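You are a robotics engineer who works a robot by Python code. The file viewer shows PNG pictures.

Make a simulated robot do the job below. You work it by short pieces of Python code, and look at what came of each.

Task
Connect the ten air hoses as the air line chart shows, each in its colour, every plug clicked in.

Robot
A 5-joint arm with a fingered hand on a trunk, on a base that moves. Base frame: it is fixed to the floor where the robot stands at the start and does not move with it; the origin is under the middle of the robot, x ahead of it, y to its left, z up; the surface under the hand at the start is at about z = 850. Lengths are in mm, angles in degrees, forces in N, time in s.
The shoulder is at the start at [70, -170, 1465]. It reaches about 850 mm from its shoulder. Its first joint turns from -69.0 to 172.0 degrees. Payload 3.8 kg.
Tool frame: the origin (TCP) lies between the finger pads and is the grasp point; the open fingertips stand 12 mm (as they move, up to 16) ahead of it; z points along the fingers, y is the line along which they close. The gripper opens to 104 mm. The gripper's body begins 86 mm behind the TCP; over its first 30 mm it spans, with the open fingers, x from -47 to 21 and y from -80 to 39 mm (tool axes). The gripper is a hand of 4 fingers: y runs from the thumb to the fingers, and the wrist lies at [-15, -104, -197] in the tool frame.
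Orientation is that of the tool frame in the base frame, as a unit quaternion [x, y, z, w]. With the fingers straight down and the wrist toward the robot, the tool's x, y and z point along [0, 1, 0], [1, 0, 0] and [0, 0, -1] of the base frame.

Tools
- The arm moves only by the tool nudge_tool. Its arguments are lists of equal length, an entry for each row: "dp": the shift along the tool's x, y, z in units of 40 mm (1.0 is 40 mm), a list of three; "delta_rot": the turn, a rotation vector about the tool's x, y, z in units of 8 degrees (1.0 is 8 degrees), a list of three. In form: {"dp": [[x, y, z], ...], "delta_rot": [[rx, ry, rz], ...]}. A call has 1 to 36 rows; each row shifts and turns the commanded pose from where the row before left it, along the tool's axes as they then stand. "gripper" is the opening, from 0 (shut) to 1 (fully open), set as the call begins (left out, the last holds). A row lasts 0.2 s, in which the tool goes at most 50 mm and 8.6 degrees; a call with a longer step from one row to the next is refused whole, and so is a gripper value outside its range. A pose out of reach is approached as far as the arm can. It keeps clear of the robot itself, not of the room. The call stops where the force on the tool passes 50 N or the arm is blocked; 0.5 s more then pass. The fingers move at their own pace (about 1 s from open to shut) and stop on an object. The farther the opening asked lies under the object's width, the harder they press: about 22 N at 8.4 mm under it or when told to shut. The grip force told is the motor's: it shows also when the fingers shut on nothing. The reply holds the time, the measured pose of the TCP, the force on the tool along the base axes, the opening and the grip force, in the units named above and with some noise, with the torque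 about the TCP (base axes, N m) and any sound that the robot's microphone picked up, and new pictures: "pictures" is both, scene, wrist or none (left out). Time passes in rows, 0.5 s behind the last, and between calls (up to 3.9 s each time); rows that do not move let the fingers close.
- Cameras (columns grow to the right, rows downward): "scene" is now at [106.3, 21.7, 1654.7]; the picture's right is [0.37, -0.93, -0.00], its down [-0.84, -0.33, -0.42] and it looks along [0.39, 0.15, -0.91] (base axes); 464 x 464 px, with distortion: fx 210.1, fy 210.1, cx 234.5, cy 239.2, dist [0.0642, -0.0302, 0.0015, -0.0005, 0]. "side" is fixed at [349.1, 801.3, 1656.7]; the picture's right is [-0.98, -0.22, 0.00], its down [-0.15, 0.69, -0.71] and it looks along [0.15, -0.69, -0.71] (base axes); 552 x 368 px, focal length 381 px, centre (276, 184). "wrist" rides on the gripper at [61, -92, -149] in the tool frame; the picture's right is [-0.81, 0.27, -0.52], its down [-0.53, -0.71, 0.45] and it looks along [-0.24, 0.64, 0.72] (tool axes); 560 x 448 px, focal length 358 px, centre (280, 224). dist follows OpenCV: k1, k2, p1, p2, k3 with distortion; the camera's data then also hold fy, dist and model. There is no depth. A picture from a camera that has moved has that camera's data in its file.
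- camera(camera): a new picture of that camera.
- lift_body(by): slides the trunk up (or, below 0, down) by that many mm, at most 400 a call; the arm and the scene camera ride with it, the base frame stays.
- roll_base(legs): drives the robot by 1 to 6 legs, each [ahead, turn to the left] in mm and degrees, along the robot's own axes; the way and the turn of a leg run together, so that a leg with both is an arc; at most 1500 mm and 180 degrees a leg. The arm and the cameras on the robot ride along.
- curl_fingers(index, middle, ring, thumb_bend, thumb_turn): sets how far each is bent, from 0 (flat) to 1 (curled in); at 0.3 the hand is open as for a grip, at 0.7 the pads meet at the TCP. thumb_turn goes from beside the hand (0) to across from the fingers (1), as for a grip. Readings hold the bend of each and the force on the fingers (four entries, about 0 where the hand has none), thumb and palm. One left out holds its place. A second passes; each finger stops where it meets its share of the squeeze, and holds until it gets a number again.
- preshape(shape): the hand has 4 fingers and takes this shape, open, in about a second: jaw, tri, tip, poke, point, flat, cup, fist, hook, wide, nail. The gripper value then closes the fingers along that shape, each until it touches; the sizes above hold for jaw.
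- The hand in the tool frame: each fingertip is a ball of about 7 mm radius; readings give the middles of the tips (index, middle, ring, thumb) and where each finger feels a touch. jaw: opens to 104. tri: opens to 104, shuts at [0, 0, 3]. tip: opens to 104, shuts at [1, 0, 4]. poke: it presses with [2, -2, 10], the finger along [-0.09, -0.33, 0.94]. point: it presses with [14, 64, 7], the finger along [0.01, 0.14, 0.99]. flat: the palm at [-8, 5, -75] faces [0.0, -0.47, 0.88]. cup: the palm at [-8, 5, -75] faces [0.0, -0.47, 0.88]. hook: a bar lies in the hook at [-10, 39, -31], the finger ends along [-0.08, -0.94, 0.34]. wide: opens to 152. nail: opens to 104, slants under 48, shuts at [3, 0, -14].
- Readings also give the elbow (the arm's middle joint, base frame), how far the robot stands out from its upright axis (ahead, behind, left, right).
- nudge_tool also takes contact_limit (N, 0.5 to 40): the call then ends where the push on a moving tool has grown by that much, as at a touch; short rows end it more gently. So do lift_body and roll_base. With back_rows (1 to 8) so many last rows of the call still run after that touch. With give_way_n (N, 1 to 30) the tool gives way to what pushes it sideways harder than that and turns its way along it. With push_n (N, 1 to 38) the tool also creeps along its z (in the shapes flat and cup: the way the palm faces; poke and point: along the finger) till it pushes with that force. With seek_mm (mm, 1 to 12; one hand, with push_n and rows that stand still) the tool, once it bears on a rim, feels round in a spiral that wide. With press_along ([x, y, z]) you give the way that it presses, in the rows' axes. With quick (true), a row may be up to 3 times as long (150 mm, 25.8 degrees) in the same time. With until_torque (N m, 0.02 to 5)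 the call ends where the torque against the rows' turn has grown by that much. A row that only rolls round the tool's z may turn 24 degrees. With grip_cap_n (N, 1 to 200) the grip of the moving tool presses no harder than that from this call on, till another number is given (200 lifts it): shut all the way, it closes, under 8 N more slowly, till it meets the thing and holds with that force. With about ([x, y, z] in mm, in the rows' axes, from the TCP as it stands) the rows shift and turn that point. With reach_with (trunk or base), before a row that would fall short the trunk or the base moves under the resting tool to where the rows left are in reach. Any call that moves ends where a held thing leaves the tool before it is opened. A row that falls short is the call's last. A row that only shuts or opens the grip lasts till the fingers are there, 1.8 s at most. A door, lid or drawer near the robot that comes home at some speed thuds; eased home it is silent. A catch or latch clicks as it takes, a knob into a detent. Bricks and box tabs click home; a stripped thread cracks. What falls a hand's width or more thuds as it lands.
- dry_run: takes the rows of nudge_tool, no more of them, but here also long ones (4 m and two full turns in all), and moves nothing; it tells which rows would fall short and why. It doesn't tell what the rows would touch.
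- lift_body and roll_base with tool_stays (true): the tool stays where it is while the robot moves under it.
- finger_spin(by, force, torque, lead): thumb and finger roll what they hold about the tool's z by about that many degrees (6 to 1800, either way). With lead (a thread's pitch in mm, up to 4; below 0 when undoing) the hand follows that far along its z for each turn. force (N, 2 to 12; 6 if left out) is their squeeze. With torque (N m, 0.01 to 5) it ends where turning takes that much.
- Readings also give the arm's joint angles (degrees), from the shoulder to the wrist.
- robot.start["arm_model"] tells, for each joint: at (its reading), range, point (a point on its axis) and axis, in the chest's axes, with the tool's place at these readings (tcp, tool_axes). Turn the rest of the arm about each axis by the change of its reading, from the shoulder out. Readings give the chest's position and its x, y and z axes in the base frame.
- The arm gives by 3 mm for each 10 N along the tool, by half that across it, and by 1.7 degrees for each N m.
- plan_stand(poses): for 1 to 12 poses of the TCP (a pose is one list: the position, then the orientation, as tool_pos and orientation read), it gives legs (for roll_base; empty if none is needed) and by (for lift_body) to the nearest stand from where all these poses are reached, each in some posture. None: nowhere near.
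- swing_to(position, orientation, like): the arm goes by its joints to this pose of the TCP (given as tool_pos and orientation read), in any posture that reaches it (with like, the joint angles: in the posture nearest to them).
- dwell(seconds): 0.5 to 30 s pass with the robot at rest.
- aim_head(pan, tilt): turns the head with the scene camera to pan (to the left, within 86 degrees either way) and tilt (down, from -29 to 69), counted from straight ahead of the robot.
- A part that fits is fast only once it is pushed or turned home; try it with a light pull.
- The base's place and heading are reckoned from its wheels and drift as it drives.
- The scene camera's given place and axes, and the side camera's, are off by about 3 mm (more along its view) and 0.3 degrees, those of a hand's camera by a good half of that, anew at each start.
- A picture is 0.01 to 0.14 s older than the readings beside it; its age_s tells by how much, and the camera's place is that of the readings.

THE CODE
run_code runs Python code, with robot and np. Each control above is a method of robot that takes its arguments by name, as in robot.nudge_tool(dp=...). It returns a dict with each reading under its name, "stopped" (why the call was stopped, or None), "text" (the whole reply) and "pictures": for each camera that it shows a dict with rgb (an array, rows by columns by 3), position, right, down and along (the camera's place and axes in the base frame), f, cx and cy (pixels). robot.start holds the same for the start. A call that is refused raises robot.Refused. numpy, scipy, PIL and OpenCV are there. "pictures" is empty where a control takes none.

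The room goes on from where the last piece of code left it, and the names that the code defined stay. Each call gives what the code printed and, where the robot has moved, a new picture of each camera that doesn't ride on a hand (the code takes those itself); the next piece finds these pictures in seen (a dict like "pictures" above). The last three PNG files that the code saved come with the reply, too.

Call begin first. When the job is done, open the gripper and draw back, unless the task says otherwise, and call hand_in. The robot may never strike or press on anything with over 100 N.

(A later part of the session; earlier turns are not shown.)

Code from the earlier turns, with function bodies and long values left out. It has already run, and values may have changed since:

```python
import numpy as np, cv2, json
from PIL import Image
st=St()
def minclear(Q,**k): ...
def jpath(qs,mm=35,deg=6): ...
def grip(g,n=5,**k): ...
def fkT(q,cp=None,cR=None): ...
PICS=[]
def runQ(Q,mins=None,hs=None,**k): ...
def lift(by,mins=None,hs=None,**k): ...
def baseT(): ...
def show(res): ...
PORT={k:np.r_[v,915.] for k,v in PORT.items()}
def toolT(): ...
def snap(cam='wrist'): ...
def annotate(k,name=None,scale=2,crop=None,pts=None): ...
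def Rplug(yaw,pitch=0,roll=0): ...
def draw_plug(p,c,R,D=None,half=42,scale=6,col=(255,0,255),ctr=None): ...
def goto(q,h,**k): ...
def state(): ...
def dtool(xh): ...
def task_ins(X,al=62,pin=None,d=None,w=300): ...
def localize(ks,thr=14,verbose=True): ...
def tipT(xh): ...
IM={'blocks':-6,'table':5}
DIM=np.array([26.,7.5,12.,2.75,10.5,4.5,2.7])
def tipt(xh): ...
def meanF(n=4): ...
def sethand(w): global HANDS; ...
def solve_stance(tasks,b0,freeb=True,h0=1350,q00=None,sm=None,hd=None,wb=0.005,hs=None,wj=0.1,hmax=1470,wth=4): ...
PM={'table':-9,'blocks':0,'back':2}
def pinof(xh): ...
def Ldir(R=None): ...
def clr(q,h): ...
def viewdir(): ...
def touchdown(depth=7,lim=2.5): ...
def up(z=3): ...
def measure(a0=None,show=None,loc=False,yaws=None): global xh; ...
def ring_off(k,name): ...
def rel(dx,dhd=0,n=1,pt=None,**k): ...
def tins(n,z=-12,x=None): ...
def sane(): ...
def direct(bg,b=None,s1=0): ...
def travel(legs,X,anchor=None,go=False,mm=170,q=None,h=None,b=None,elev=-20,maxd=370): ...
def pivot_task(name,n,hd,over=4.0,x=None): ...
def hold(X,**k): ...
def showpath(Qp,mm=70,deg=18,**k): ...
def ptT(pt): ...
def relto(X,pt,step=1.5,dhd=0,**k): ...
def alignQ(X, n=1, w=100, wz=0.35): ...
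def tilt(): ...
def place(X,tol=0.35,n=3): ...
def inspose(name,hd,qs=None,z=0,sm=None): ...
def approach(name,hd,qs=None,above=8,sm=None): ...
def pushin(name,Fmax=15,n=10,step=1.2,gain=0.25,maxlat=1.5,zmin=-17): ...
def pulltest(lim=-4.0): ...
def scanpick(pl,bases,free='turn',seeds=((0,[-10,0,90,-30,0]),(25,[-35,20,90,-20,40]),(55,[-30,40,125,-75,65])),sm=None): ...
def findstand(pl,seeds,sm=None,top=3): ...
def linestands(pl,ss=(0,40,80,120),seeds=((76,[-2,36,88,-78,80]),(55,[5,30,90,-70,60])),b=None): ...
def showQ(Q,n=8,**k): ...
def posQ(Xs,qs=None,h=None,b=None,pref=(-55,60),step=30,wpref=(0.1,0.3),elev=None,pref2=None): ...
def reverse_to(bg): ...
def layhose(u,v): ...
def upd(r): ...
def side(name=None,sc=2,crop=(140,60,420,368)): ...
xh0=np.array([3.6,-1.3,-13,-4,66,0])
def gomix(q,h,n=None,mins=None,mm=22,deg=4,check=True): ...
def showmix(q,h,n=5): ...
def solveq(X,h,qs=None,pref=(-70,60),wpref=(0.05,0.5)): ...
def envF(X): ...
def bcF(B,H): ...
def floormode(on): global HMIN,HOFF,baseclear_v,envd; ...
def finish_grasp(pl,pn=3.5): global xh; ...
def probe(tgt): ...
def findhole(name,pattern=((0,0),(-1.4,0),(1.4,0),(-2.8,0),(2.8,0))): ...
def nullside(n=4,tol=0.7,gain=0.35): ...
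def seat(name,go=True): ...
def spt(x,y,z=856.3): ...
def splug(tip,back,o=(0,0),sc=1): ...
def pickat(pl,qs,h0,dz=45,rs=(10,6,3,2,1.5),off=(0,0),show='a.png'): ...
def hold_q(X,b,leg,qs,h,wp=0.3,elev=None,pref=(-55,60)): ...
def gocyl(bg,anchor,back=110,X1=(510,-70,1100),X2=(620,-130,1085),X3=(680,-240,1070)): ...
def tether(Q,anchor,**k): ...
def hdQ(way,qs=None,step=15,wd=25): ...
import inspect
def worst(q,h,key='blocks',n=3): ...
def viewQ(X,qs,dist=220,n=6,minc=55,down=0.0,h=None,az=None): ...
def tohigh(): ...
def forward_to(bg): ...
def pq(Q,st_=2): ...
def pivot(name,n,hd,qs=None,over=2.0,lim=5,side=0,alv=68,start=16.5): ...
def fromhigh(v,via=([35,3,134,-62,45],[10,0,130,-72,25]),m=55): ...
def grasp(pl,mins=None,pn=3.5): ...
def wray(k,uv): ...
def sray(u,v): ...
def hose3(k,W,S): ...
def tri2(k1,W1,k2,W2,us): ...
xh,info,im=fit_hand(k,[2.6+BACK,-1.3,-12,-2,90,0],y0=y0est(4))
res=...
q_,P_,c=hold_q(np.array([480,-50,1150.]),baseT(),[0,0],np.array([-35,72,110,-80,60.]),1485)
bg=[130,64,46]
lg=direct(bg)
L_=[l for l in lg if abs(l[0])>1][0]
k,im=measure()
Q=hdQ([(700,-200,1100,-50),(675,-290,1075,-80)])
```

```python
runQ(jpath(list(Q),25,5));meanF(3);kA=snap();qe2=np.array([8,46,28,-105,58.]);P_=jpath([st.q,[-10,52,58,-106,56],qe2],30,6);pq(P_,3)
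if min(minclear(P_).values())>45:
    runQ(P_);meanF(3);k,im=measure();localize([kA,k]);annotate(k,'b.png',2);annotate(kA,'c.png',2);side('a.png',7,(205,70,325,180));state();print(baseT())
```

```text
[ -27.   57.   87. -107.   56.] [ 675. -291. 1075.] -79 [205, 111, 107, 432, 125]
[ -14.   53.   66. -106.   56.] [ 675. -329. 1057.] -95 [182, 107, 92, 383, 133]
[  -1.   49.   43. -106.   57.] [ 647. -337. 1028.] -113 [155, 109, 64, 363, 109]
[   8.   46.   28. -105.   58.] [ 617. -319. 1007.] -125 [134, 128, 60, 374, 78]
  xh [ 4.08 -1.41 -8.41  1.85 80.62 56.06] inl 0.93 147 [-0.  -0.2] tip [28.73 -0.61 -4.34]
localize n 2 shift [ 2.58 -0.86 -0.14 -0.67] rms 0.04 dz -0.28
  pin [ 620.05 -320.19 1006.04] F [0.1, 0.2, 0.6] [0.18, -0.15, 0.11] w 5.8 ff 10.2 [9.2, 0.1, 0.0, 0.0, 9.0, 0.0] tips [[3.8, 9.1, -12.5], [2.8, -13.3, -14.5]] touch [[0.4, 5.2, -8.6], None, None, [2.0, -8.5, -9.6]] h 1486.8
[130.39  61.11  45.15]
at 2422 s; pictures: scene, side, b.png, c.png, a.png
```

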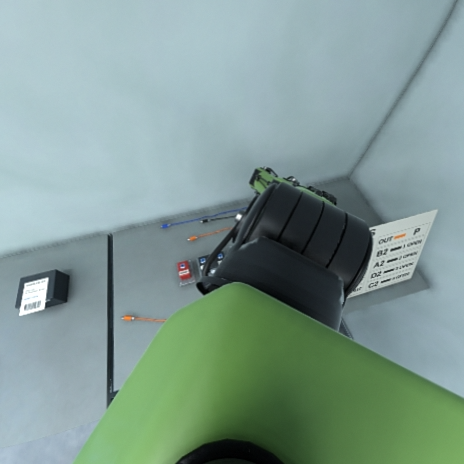

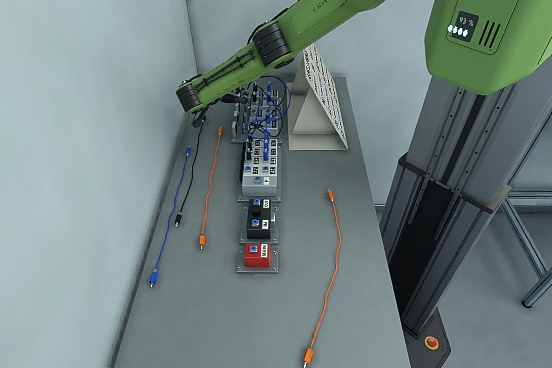

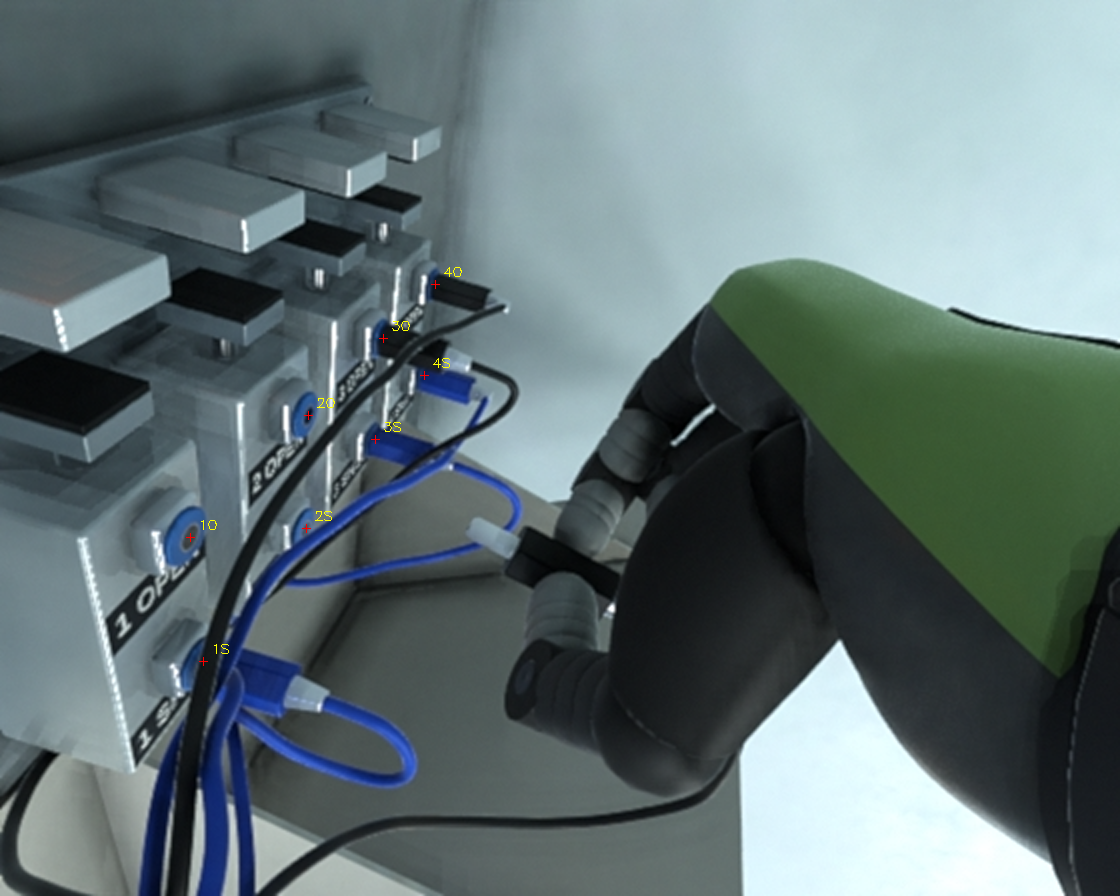

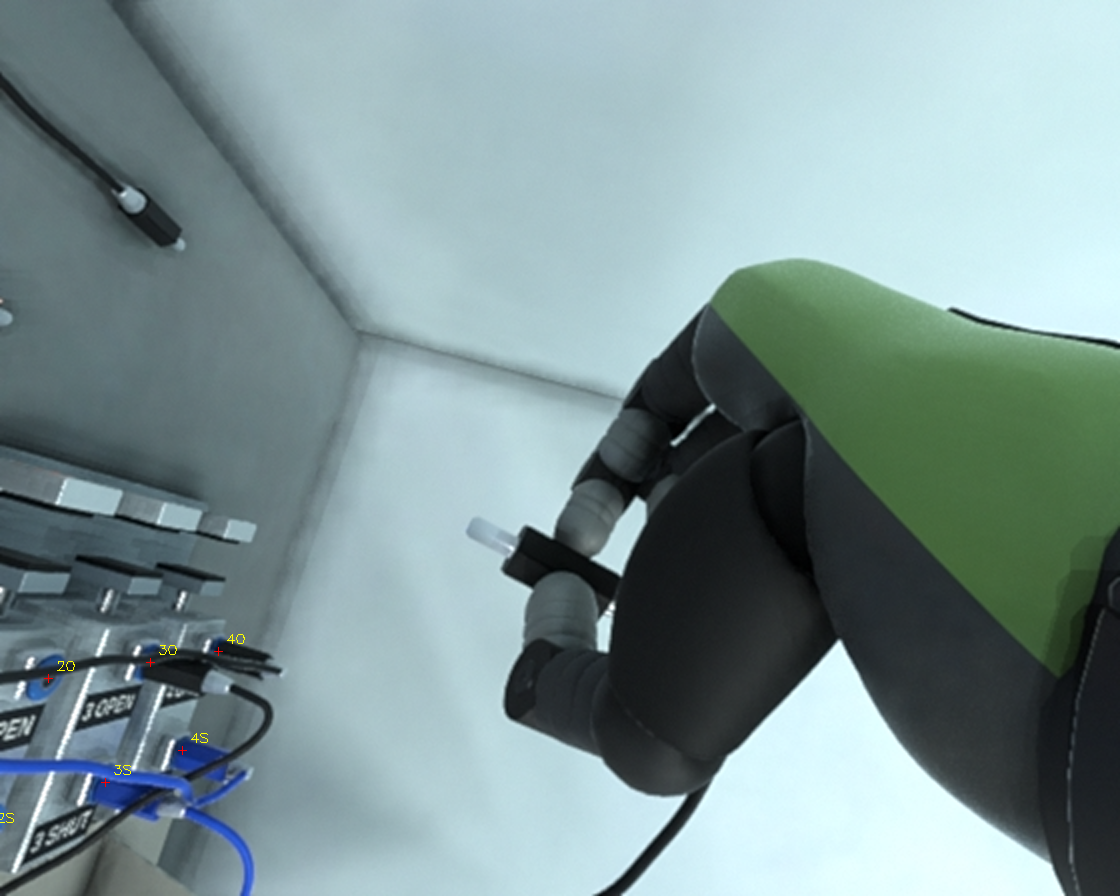

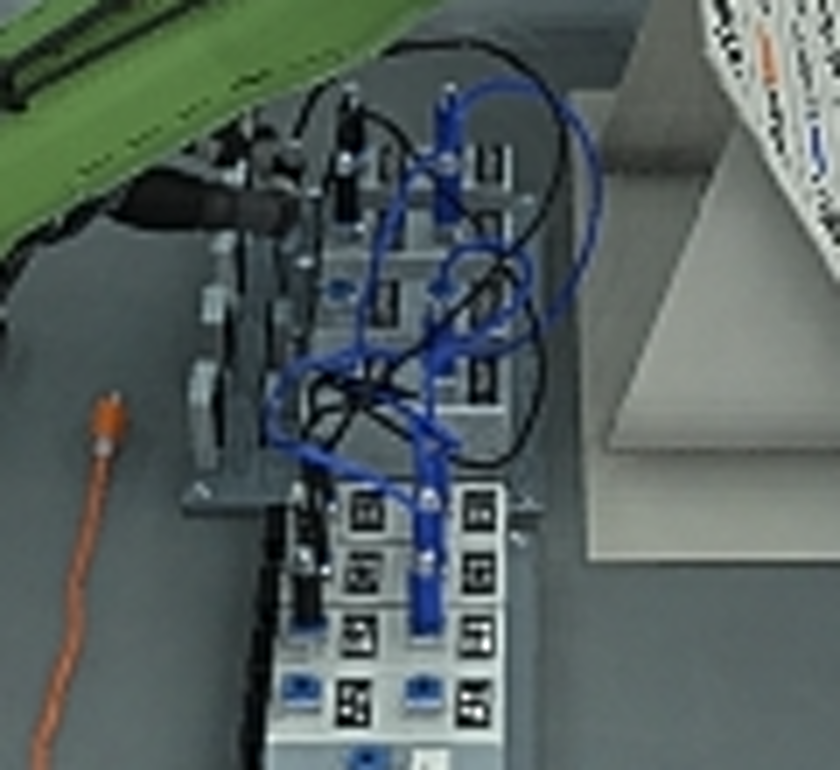

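```python
for hd in (-125,-135,-145): o=inspose('1O',hd);print(worst(o['q'],o['h']-12),clr(o['q'],o['h']-12))
k1=k;lift(-40,mins=IM);meanF(3);k2=snap();annotate(k2,'b.png',2)
```

```text
inspose [  13.   47.   18. -108.   48.] 1395 24.3 -135 {'table': 46, 'chart': 98, 'back': 55, 'right': 366, 'blocks': 19}
[(4, 7.8, [588.0, -308.0, 926.0], 8.5), (2, 8.4, [616.0, -359.0, 924.0], 9.5), (0, 9.0, [590.0, -331.0, 924.0], 7.5)] {'table': 34, 'chart': 95, 'back': 56, 'right': 370, 'blocks': 8}
inspose [  13.   47.   17. -108.   48.] 1394 24.3 -136 {'table': 46, 'chart': 99, 'back': 54, 'right': 366, 'blocks': 19}
[(4, 7.8, [588.0, -307.0, 926.0], 8.5), (2, 8.1, [616.0, -359.0, 924.0], 9.5), (0, 8.9, [590.0, -331.0, 924.0], 7.5)] {'table': 34, 'chart': 97, 'back': 55, 'right': 369, 'blocks': 8}
inspose [  14.   47.   16. -108.   48.] 1392 24.3 -136 {'table': 46, 'chart': 101, 'back': 53, 'right': 366, 'blocks': 18}
[(2, 7.7, [615.0, -359.0, 924.0], 9.5), (4, 7.8, [588.0, -307.0, 926.0], 8.5), (0, 8.9, [589.0, -331.0, 924.0], 7.5)] {'table': 34, 'chart': 98, 'back': 54, 'right': 369, 'blocks': 8}
at 2424 s; pictures: scene, side, b.png
```

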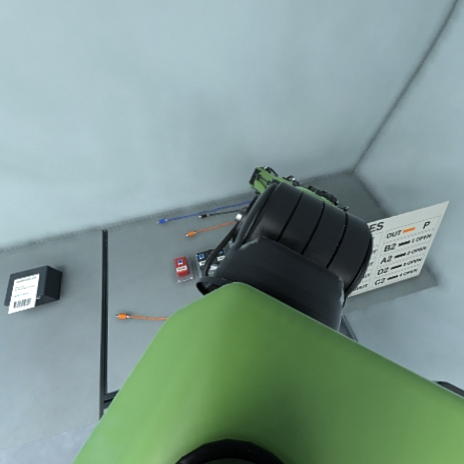

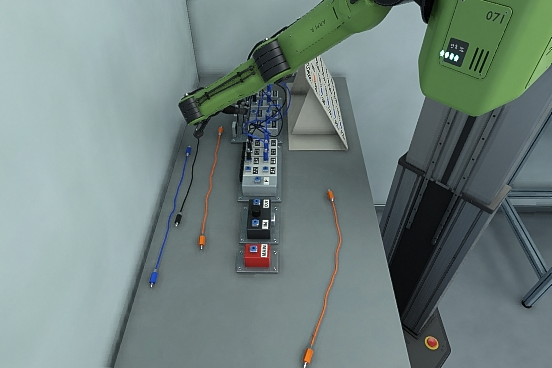

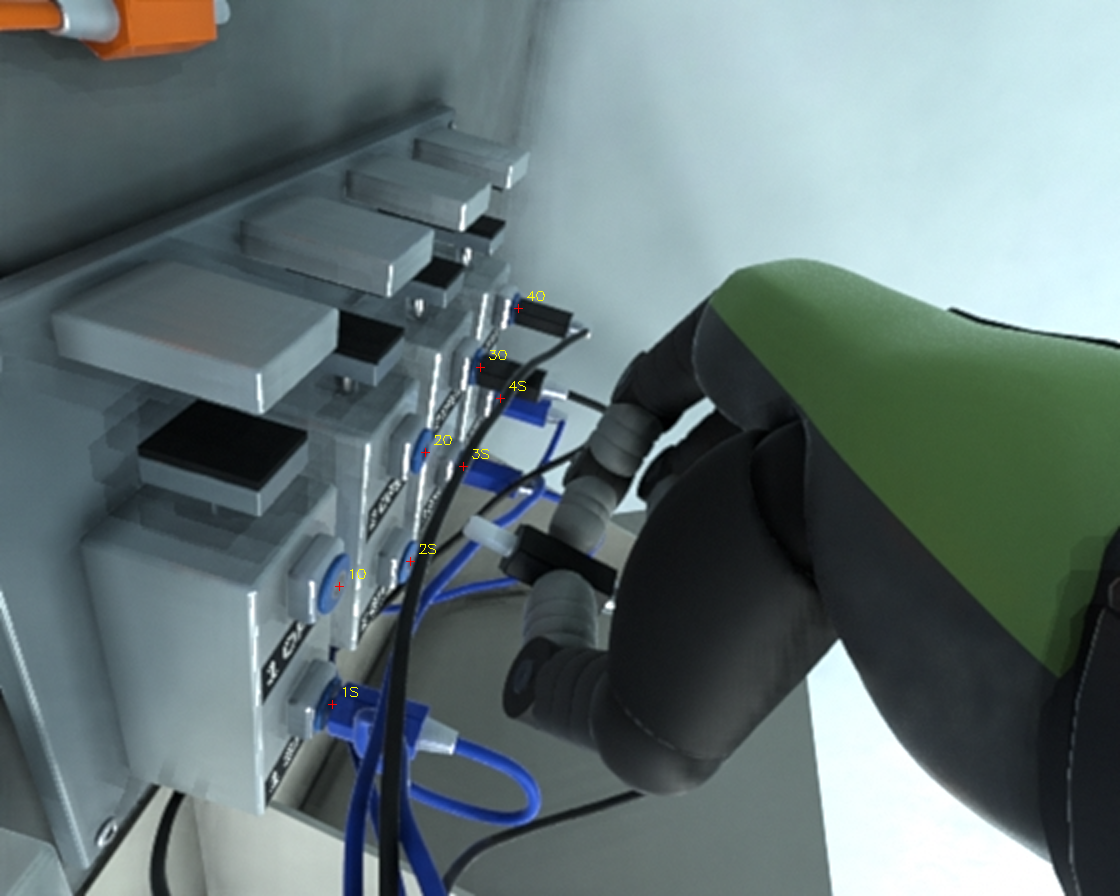

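```python
def tri2v(k1,W1,k2,W2,vs,ax=1):
    def dense(W): W=np.array(W,float);return np.vstack([W[i]+(W[i+1]-W[i])*t for i in range(len(W)-1) for t in np.linspace(0,1,40)])
    R1=[wray(k1,uv) for uv in dense(W1)];R2=[wray(k2,uv) for uv in dense(W2)]
    for u in vs:
        A=np.array([o+d*(u-o[ax])/d[ax] for o,d in R1]);B=np.array([o+d*(u-o[ax])/d[ax] for o,d in R2]);D=np.linalg.norm(A[:,None]-B[None],axis=-1);i,j=np.unravel_index(D.argmin(),D.shape);print(A[i].round(),D[i,j].round(1))
tri2v(k1,np.array([(500,308),(430,338),(380,378),(330,435),(285,495),(250,552),(222,615),(200,700),(186,780),(176,890)])/2,k2,np.array([(585,332),(540,356),(500,400),(460,472),(430,540),(408,615),(397,700),(391,790),(390,890)])/2,[-290,-300,-313,-330,-355,-377,-400])
print('blue');tri2v(k1,np.array([(440,460),(390,492),(340,515),(295,550),(262,590),(235,650),(200,710),(165,770),(152,890)])/2,k2,np.array([(540,490),(500,520),(460,560),(430,595),(400,650),(375,730),(358,810),(352,890)])/2,[-290,-300,-313,-330,-355,-377,-400])
```

```text
[ 607. -290.  934.] 0.1
[ 606. -300.  932.] 0.1
[ 606. -313.  929.] 0.1
[ 605. -330.  927.] 0.0
[ 606. -355.  925.] 0.0
[ 606. -377.  925.] 0.3
[ 605. -400.  925.] 0.0
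blue
[ 577. -290.  930.] 0.1
[ 576. -300.  929.] 0.2
[ 581. -313.  927.] 0.1
[ 585. -330.  929.] 0.1
[ 581. -355.  933.] 0.3
[ 570. -377.  934.] 0.2
[ 564. -400.  939.] 0.1
at 2424 s; pictures: none, as the robot has not moved
```

```python
def pivot2(name,n,hd,via=-3,qs=None,over=2.0,lim=5,alv=68,start=16.0,meas=True):
    n=np.array([n[0],n[1],0.]);P=PORT[name]
    def ends(R):
        pn=pinof(xh);lev=np.linalg.norm(tipt(xh)-pn);Xe=P-n*11.25+n*over;Xe[2]=903.2+lev;Xs=P-n*start;Xs[2]=904.5;return pn,Xs-R@(tipt(xh)-pn),Xe
    pn,Xs,Xe=ends(toolT()[1])
    res=solve_stance([task_ins(Xe-6*n,alv,pin=pn)],baseT(),False,min(st.cp[2],1430),[st.q if qs is None else qs],hd=[hd],sm={'blocks':3,'chart':42},hmax=1445);o=res[1][0];q,h=o['q'],o['h'];R=fkT(q)[1]
    print('pivot',q.round(),round(h),round(o['err'],1),round(o['hd']),'L',Ldir(R),o['cl'])
    if o['err']>8: raise Exception('pivot ik')
    goto(q,h+40,mm=20,deg=4,marg={'blocks':15,'chart':25});meanF(3)
    if meas: k,im=measure()
    for i in range(2): pn,Xs,Xe=ends(toolT()[1]);z=ptT(pn)[2];relto(np.r_[(Xs+n*(start+via))[:2],z],pn,5)
    lift(Xs[2]+9-ptT(pn)[2],mins=IM);print('  between',tipT(xh)-P,meanF(3))
    for i in range(2): pn,Xs,Xe=ends(toolT()[1]);relto(np.r_[Xs[:2],Xs[2]+9],pn,3)
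    lift(Xs[2]-ptT(pn)[2],mins=IM,contact_limit=3)
    if st.r['stopped']: raise Exception('touched on the way down')
    print('  tip',tipT(xh)-P);relto(Xe,pn,1.4,contact_limit=lim);F=meanF(3);print('  F',F,'short',(Xe-ptT(pn))@n)
    rel(-5*n+[0,0,1],n=3,pt=pn);lift(10,mins=IM);rel(10*n,n=3,pt=pn);lift(25,mins=IM)
    k,im=measure(a0=[62,70,78],yaws=[-6,-1],show='a.png');state();return k
k=pivot2('1O',(1,0),-132,over=2.0);annotate(k,'b.png',2)
```

```text
pivot [  12.   43.   17. -100.   60.] 1444 0.0 -130 L [0.98 0.2  0.  ] {'table': 59, 'chart': 106, 'back': 78, 'right': 376, 'blocks': 14}
  xh [ 3.59 -1.4  -9.09  7.42 77.28 61.11] inl 0.95 121 [ 0.05 -0.11] tip [27.77  1.83 -3.63]
  between [-1.48 -0.02  4.73] [ 0.2  -0.05  0.01]
  tip [-16.28  -0.19  -4.64]
  F [-3.13 -0.09 -0.27] short -0.8055265097235633
  xh [ 3.89 -1.5  -8.79 -2.12 76.58 61.4 ] inl 0.98 151 [ 0.   -0.24] tip [28.19 -2.42 -2.99]
  pin [ 597.86 -313.75  967.13] F [0.8, -0.4, 0.2] [-0.1, -0.57, 0.5] w 5.7 ff 9.9 [9.7, 0.0, 0.0, 0.1, 8.9, 0.1] tips [[2.7, 9.0, -12.9], [2.1, -13.2, -14.5]] touch [[2.8, 5.2, -9.5], None, None, [4.1, -7.6, -11.0]] h 1476.5
at 2441 s; pictures: scene, side, a.png, b.png
```

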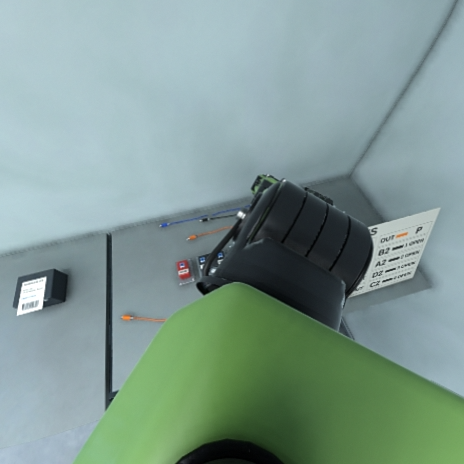

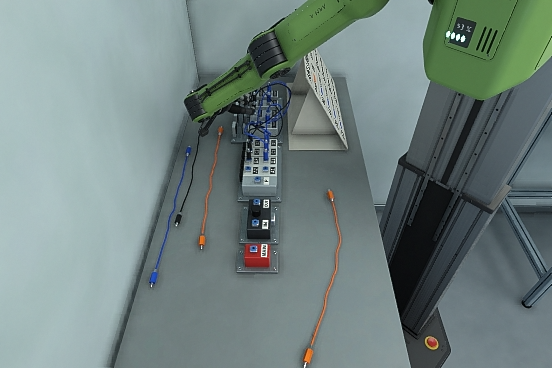

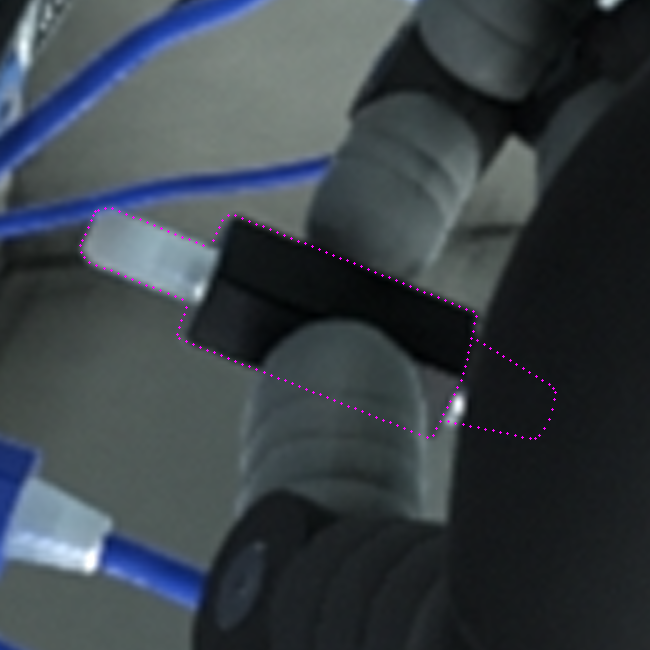

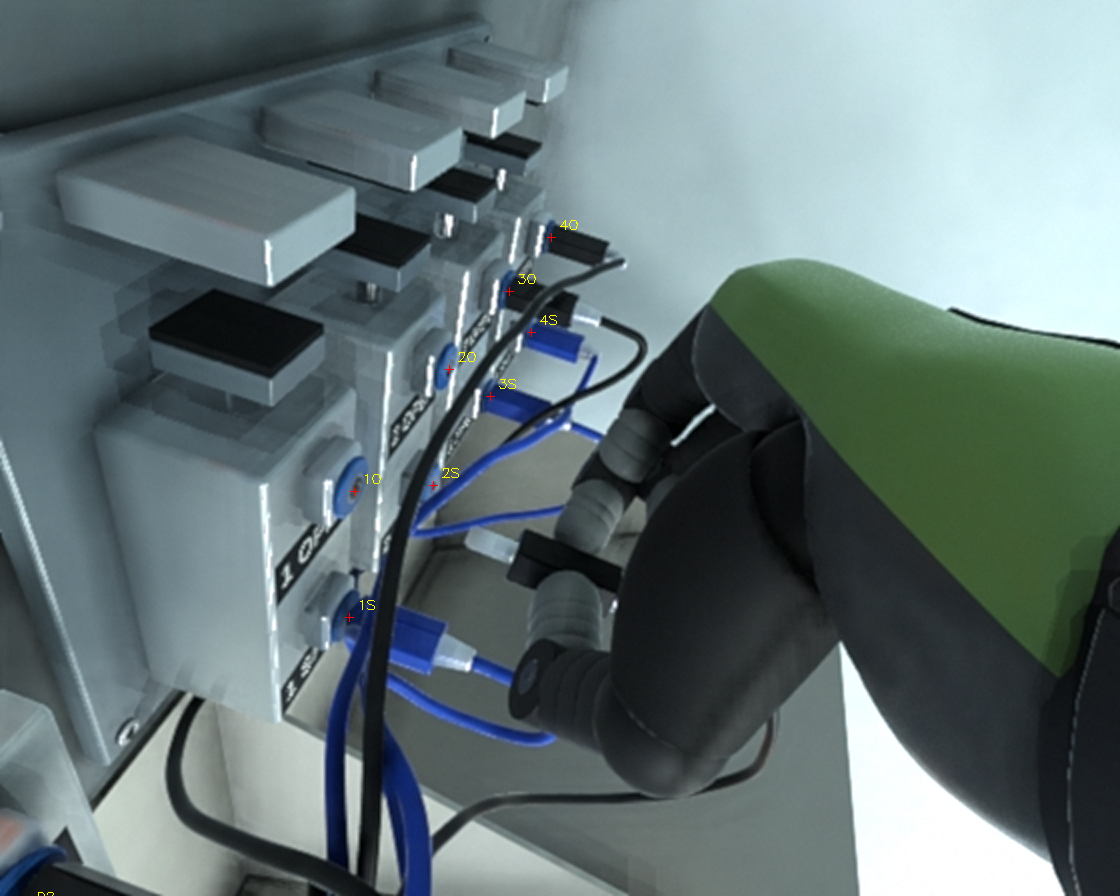

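```python
o=inspose('1O',-132)
if o['err']>3: k=pivot2('1O',(1,0),-132,over=6.0);annotate(k,'b.png',2);o=inspose('1O',-132)
```

```text
inspose [  13.   47.   17. -108.   53.] 1398 20.3 -136 {'table': 48, 'chart': 101, 'back': 55, 'right': 367, 'blocks': 19}
pivot [  12.   43.   17. -100.   59.] 1439 0.0 -130 L [0.98 0.2  0.  ] {'table': 59, 'chart': 109, 'back': 74, 'right': 376, 'blocks': 14}
  xh [ 3.54 -1.42 -8.73  2.3  70.09 61.29] inl 0.95 151 [ 0.02 -0.28] tip [27.03 -0.42 -0.22]
  between [-3.85 -0.85  4.66] [ 0.35 -0.1  -0.37]
  tip [-16.67   1.17  -5.64]
  F [-1.3   0.35 -0.28] short -0.07722947173135708
  xh [ 3.02 -1.76 -7.83 -6.13 70.08 64.32] inl 0.97 152 [ 0.   -0.26] tip [26.38 -4.43  0.64]
  pin [ 600.75 -315.88  968.38] F [0.5, -0.3, -0.3] [0.09, -0.34, 0.03] w 5.7 ff 10.0 [9.5, 0.1, 0.0, 0.0, 8.3, 0.0] tips [[4.1, 9.0, -12.5], [1.7, -11.9, -14.3]] touch [[2.4, 4.2, -8.8], None, None, [1.9, -7.6, -11.0]] h 1475.9
inspose [  13.   46.   18. -108.   61.] 1404 9.4 -135 {'table': 53, 'chart': 104, 'back': 53, 'right': 371, 'blocks': 18}
at 2456 s; pictures: scene, side, a.png, b.png
```

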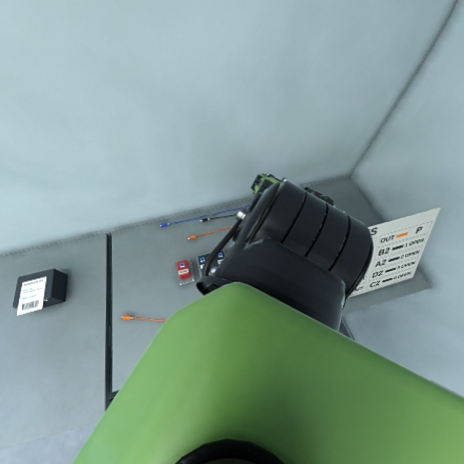

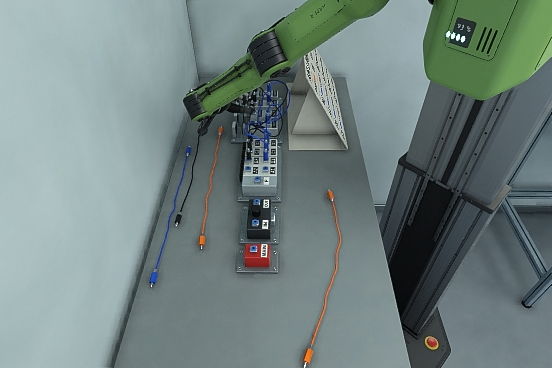

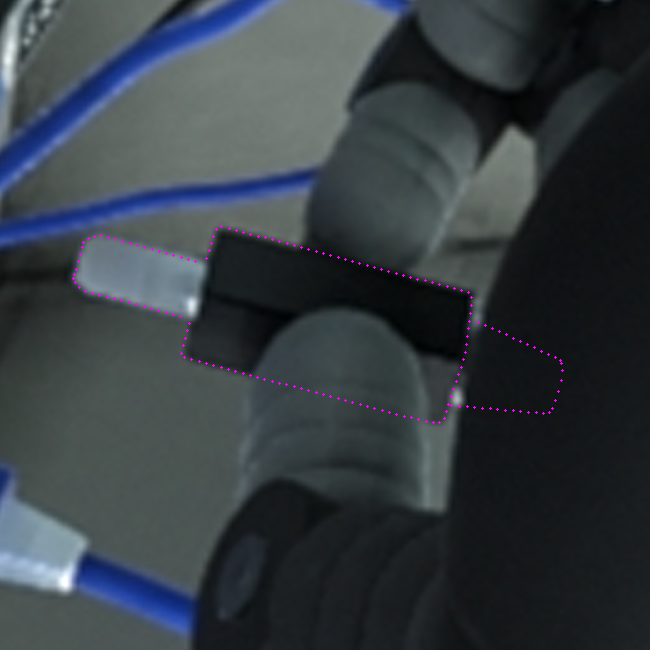

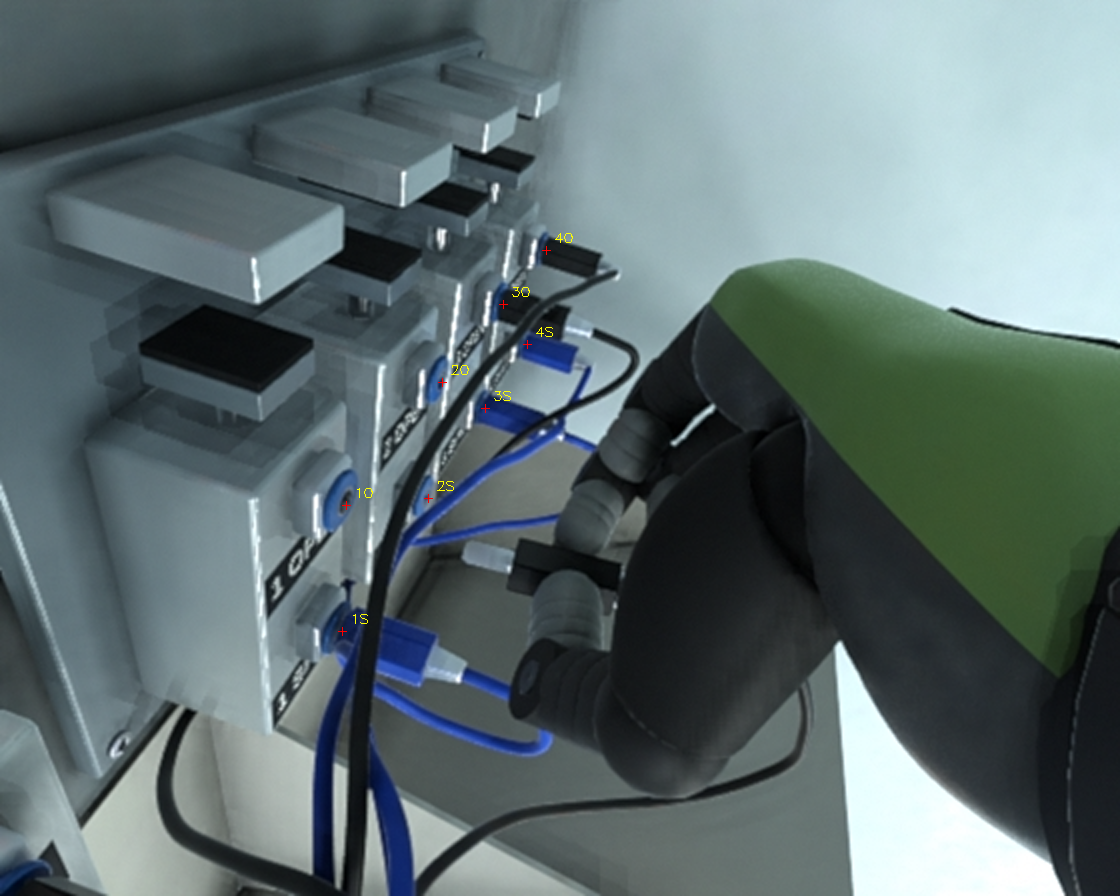

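```python
def approach(name,hd,qs=None,above=8,sm=None,maxerr=8,off=(0,0)):
    o=inspose(name,hd,qs,sm=sm);c=clr(o['q'],o['h']-12)
    if o['err']>maxerr or c['blocks']<-3 or c['chart']<22 or c['back']<10: raise Exception(f'approach pose {c}')
    goto(o['q'],min(o['h']+above+22,1486),mm=15,deg=3,marg={'blocks':12,'chart':22},mins={'blocks':3});place(PORT[name]+[off[0],off[1],tipT(xh)[2]-PORT[name][2]],tol=1);lift(PORT[name][2]+above-tipT(xh)[2],mins=IM)
approach('1O',-132,maxerr=12,off=(-2,0),above=5)
k,im=measure(show='a.png');annotate(k,'b.png',4,(150,200,350,360));print(tipT(xh)-PORT['1O'],tilt(),st.q);state()
```

```text
inspose [  13.   46.   18. -108.   61.] 1404 9.4 -135 {'table': 53, 'chart': 104, 'back': 53, 'right': 371, 'blocks': 18}
  xh [  3.36  -1.63  -7.76 -13.04  81.47  61.5 ] inl 0.88 127 [-0.01 -0.11] tip [27.45 -7.27 -4.14]
[1.9  4.16 4.55] 15.176065414711623 [  13.6   46.1   17.8 -107.4   61.2]
  pin [ 598.69 -314.16  941.29] F [-0.5, -1.5, 0.2] [0.24, -0.18, -0.17] w 5.7 ff 10.0 [9.6, 0.0, 0.1, 0.0, 8.3, 0.1] tips [[4.1, 9.0, -12.5], [1.7, -11.9, -14.3]] touch [[2.3, 5.2, -9.5], None, None, [2.1, -7.9, -10.9]] h 1412.0
at 2462 s; pictures: scene, side, a.png, b.png
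```

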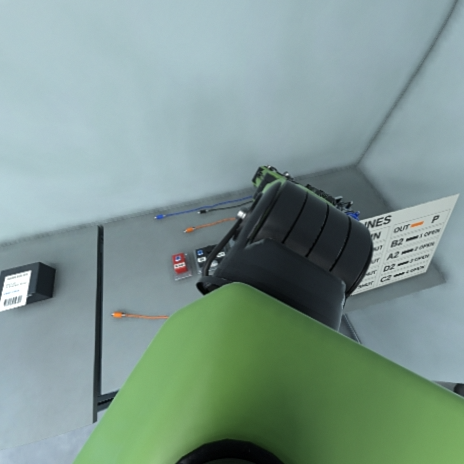

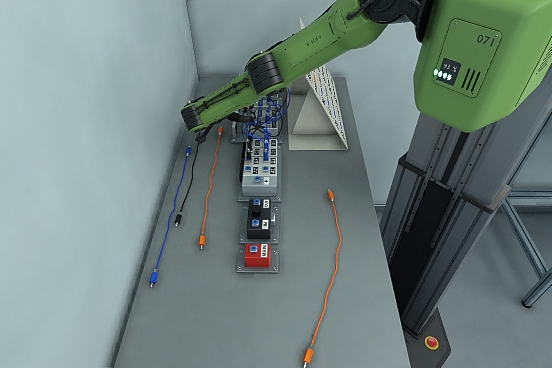

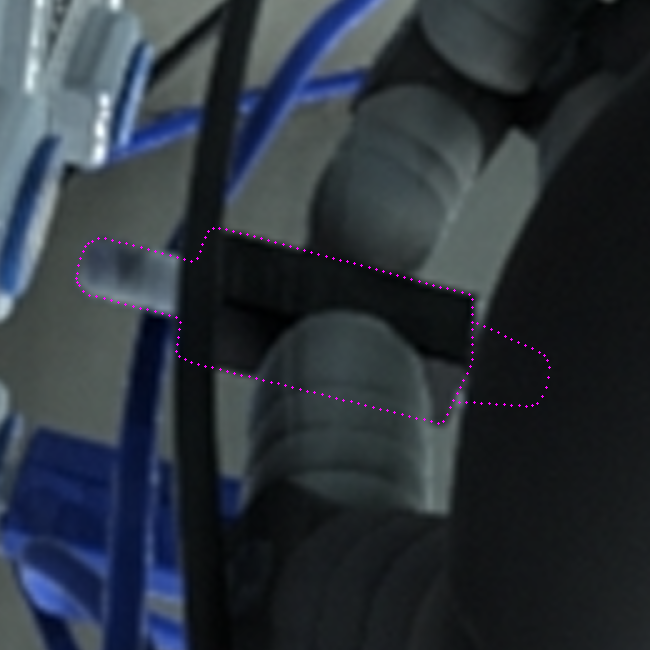

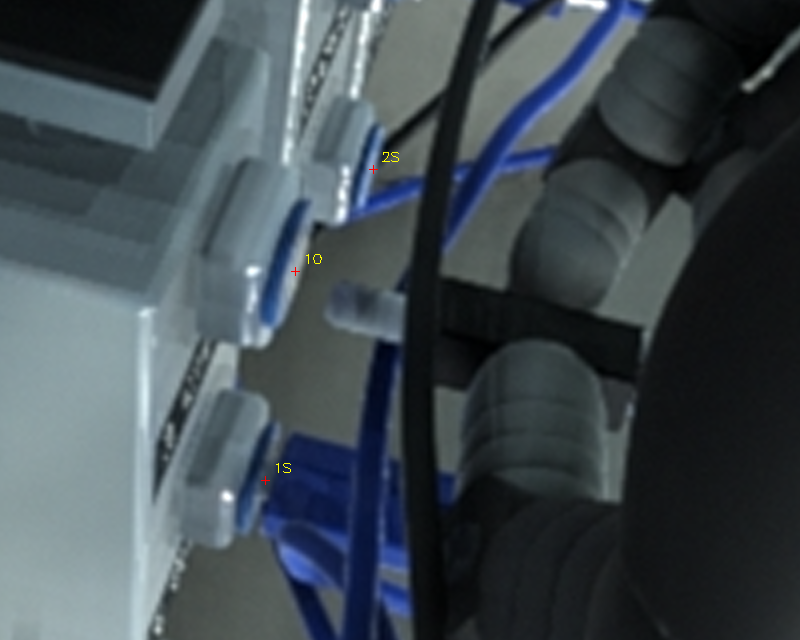

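```python
xh=np.array([3.02,-1.76,-7.83,-6.13,70.08,64.32])
def findhole2(name,pattern=((0,0),(-1.4,0),(1.4,0),(-2.8,0),(2.8,0)),above=3.0):
    for a,b in pattern:
        up(above)
        for j in range(3):
            k=snap();tgt=PORT[name]+ring_off(k,name);v,w=viewdir();X=tgt+a*v+b*w+[0,0,above];e=X-tipT(xh)
            if np.linalg.norm(e[:2])<0.45 and tilt()<3.5: break
            e=place(X)
            if j==1 and np.linalg.norm(e[:2])<0.45: break
        z,hit=touchdown();print(' try',a,b,'resid',e[:2],'z',round(z,2),hit)
        if z<-3.0 or probe(tgt): return True,tgt
    return False,tgt
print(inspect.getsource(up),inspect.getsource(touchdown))
rel([0,0,-2.0])
ok,tgt=findhole2('1O');print(ok,tilt());state();k=snap();annotate(k,'b.png',4,(150,200,350,360))
```

```text
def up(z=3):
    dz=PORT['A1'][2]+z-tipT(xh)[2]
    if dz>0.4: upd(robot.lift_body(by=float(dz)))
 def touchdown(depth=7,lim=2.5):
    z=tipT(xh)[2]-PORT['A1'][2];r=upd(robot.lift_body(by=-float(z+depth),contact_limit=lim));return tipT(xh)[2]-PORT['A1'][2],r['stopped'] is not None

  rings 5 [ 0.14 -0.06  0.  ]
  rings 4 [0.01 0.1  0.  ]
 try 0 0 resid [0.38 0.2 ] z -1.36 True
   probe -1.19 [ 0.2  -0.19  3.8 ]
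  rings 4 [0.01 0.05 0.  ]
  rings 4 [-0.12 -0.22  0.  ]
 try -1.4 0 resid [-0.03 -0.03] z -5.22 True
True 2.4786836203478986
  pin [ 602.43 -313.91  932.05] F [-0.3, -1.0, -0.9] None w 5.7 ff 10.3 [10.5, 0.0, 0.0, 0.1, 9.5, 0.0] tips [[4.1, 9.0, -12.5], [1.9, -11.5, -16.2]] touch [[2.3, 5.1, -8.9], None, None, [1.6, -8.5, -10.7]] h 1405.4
at 2471 s; pictures: scene, side, b.png
```

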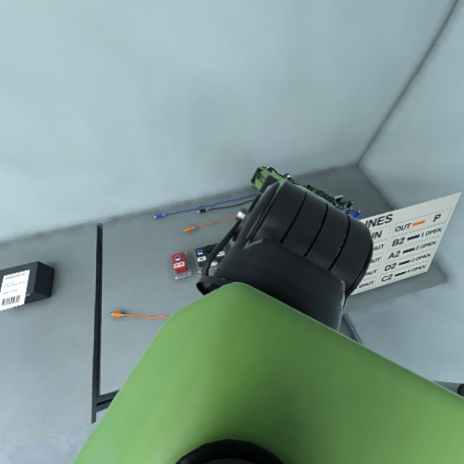

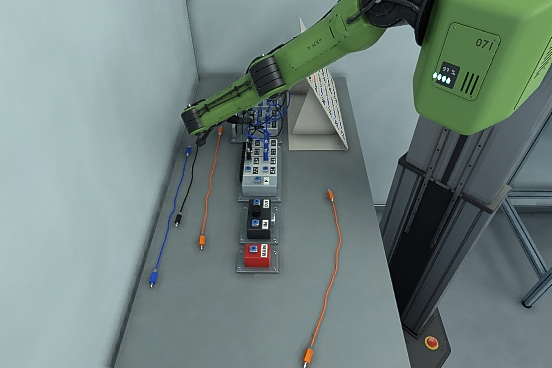

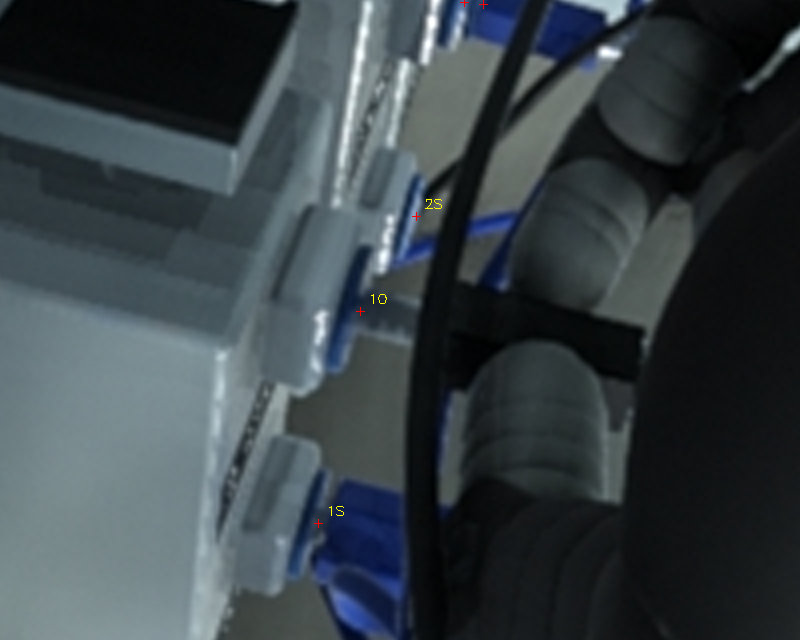

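```python
print(seat('1O'))
```

```text
[ 1.43  0.36 -3.8 ] [0.19 0.32 3.35] [13.0, 12.1] 5.5 [1.1, 4.9, -9.7] [1.7, -8.3, -9.9] 
   [ 2.73 -0.15 -4.98] [-0.51  0.91  3.14] [12.9, 12.1] 5.5 [1.3, 5.3, -9.4] [2.9, -8.7, -10.8] 
   [ 2.31  0.28 -7.61] [0.07 0.03 3.7 ] [13.0, 12.2] 5.5 [0.8, 4.2, -9.1] [2.2, -8.4, -9.6] 
   [ 2.31  0.2  -7.61] [-0.16  0.21  3.7 ] [13.0, 12.2] 5.5 [0.6, 5.3, -9.6] [1.8, -8.2, -9.7] 
   [ 3.13  0.26 -8.02] [-0.28  0.27  5.9 ] [13.4, 12.8] 5.5 [1.2, 4.4, -8.6] [0.5, -7.7, -10.0] 
   [ 2.3   0.33 -8.88] [0.28 0.29 8.76] [13.7, 12.6] 5.5 [0.3, 4.7, -9.4] [0.1, -7.9, -10.1] 
  null [ 1.23  0.19 -1.35] [ 606.63 -312.49  925.23]
   [  4.51   1.58 -12.47] [0.06 0.37 3.14] [12.8, 15.1] 4.2 [1.6, 5.5, -7.0] [-1.2, -7.4, -8.2] 
   [  5.38   1.67 -12.98] [-0.2  -0.01  5.99] [13.1, 15.3] 4.2 [1.7, 4.3, -6.1] [-0.8, -7.9, -7.9] 
   [  6.67   0.42 -13.33] [0.52 0.25 7.25] [13.2, 15.7] 4.0 [3.0, 4.2, -6.8] [-1.4, -7.7, -8.2] 
   [  7.52   1.09 -15.03] [1.23 0.12 8.  ] [14.3, 16.2] 4.1 [1.7, 5.0, -7.0] [-1.9, -7.9, -7.8] 
   [  7.5    0.5  -13.78] [0.36 0.56 9.45] [13.6, 16.8] 4.1 [2.0, 4.2, -7.1] [-1.2, -7.9, -7.7] 
   [  7.88   1.53 -14.86] [ 2.13 -0.46  8.56] [15.0, 16.3] 4.1 [1.5, 4.0, -6.6] [-2.9, -7.5, -7.8] 
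   [  8.08   1.64 -16.42] [0.84 0.72 9.88] [14.0, 17.0] 4.2 [1.7, 3.8, -7.3] [-2.6, -8.4, -7.6] 
   [  8.41   1.24 -17.15] [1.46 0.39 8.37] [14.3, 16.5] 4.2 [1.6, 5.1, -6.4] [-3.4, -7.5, -8.1] 
  null [ 0.66 -1.13  5.72] [ 609.74 -313.52  920.34]
   [  8.22   0.88 -17.  ] [ 0.67 -1.43  7.97] [14.8, 15.5] 4.0 [1.1, 4.3, -6.8] [-3.2, -7.9, -7.9] 
   [  8.9    0.64 -19.13] [-0.72  0.69 10.53] [13.2, 17.0] 3.9 [1.6, 3.9, -7.3] [-4.0, -8.3, -7.6] 
   [  9.41   1.61 -20.  ] [ 0.4   1.13 11.19] [13.9, 17.1] 3.9 [2.0, 4.1, -7.1] [-3.7, -8.3, -7.8] 
   [  8.6    0.92 -21.6 ] [-0.02  1.33 12.28] [15.3, 17.2] 4.4 [3.0, 3.2, -7.2] [-4.0, -7.8, -7.9] 
  null [ 0.07 -0.46  6.57] [ 610.59 -313.87  916.74]
   [  9.67   0.44 -21.12] [0.17 0.75 9.82] [14.9, 16.5] 4.1 [1.5, 4.2, -7.7] [-2.8, -9.2, -7.1] 
NOT DONE
False
at 2514 s; pictures: scene, side, a.png
```

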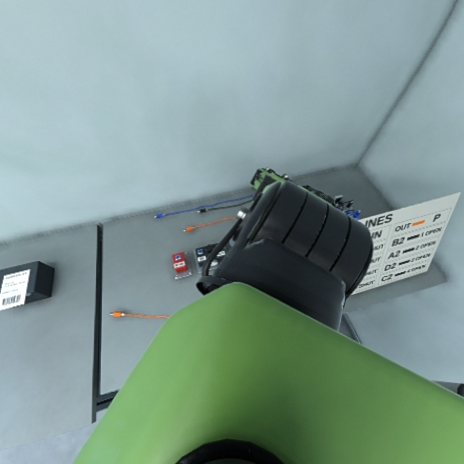

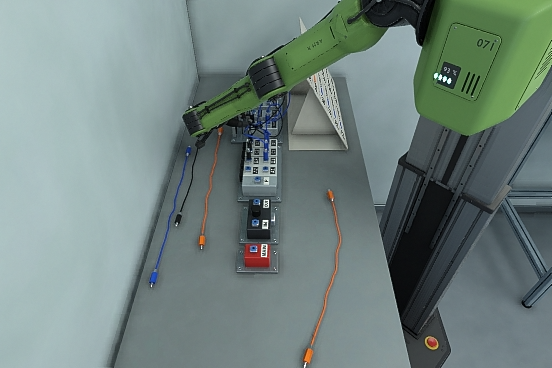

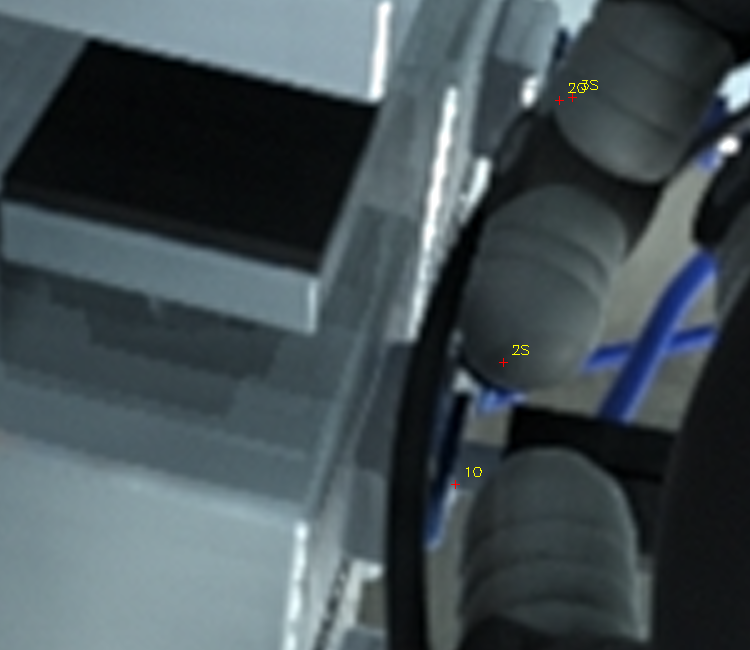

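```python
for i in range(8):
    F=meanF(3)
    if F[2]<1.0: break
    rel([0,0,1.0])
print(F);grip(0.24,5);sethand(25);print(meanF(3))
GP=np.array([2.2,-1.4,-13.3])
def axis_xh(name,depth):
    p,R=toolT();d=R.T@np.array([0,0,-1.]);c=R.T@(PORT[name]+[0,0,25-depth]-p)
    best=min([(np.linalg.norm(dtool(np.r_[c,yw,al,0])-d),yw,al) for yw in np.arange(-20,20,.5) for al in np.arange(50,100,.5)]);return np.r_[c,best[1],best[2],0]
lift(928.5-ptT(GP)[2],mins=IM);k=snap();off=ring_off(k,'1O');tg=PORT['1O']+off+[0,0,19]
relto(tg,GP,2,contact_limit=3);relto(tg,GP,2,contact_limit=3);print(ptT(GP)-tg,meanF(3))
k=snap();x0=axis_xh('1O',7);print(x0);p=PICS[k]
Image.fromarray(draw_plug(p,p['bp']+p['bR']@x0[:3],p['bR']@Rplug(0,-(90-x0[4]),0)@Rplug(x0[3],0,x0[5]),DIM,half=65,scale=5)).save('a.png');state()
```

```text
[ 1.62 -1.25  0.49]
[ 0.33 -0.54 -0.04]
  rings 3 [ 0.2  -0.74  0.  ]
Traceback (most recent call last):
  File "code103", line 2, in rel
    Q,e=relQ(dx,dhd,pt,n);return quiet(Q,IM,**k)
                                 ~~~~~^^^^^^^^^^
  File "code79", line 4, in quiet
    guard(Q,mins);r=_runQ(Q,**k)
    ~~~~~^^^^^^^^
  File "code115", line 12, in guard
    def guard(Q,mins=None,hs=None): sane();return _guard0(Q,mins,hs)
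                                    ~~~~^^
  File "code115", line 8, in sane
    if repr(v_)!=repr(globals()[n_]): raise Exception('global changed '+n_)
                                      ^^^^^^^^^^^^^^^^^^^^^^^^^^^^^^^^^^^^^
Exception: global changed GP
at 2523 s; pictures: scene, side
```

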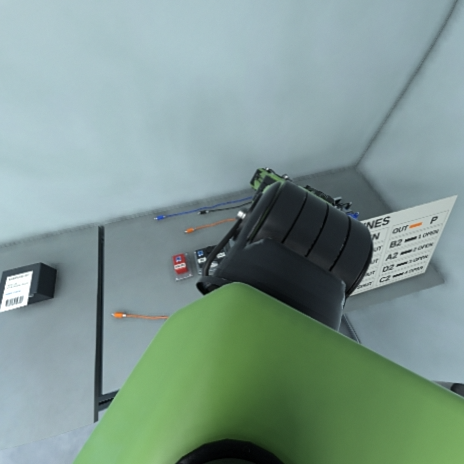

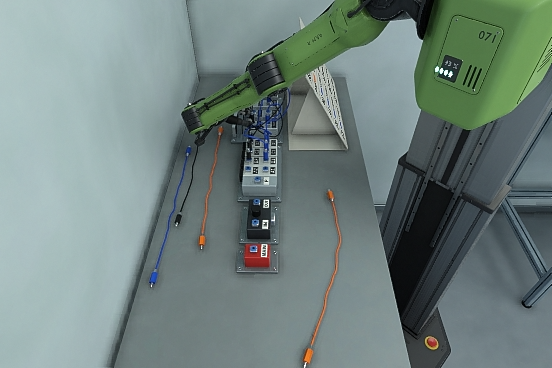

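```python
import re
src=inspect.getsource(sane);nm=re.search(r'in (\w+)\.items',src).group(1);import copy
GP=copy.deepcopy(globals()[nm]['GP']);print(GP)
gp_new=np.array([2.2,-1.4,-13.3])
relto(tg,gp_new,2,contact_limit=3);relto(tg,gp_new,2,contact_limit=3);print(ptT(gp_new)-tg,meanF(3))
def showaxis(name,depth,fn='a.png'):
    k=snap();x0=axis_xh(name,depth);print('axis',x0);p=PICS[k]
    Image.fromarray(draw_plug(p,p['bp']+p['bR']@x0[:3],p['bR']@Rplug(0,-(90-x0[4]),0)@Rplug(x0[3],0,x0[5]),DIM,half=65,scale=5)).save(fn);return k,x0
k,x0=showaxis('1O',7);state()
```

```text
[  3.3  -0.9 -15.5]
[ 0.17 -0.63  0.34] [ 0.03 -0.01  0.24]
axis [  3.3   -2.83 -12.69  -4.    66.5    0.  ]
  pin [ 597.58 -316.    928.84] F [0.2, 0.7, 0.1] [-0.04, 0.02, 0.46] w 24.5 ff 0.1 [0.0, 0.1, 0.0, 0.1, 0.0, 0.0] tips [[3.2, 18.6, -12.8], [2.2, -21.2, -15.1]] touch None h 1417.5
at 2526 s; pictures: scene, side, a.png
```

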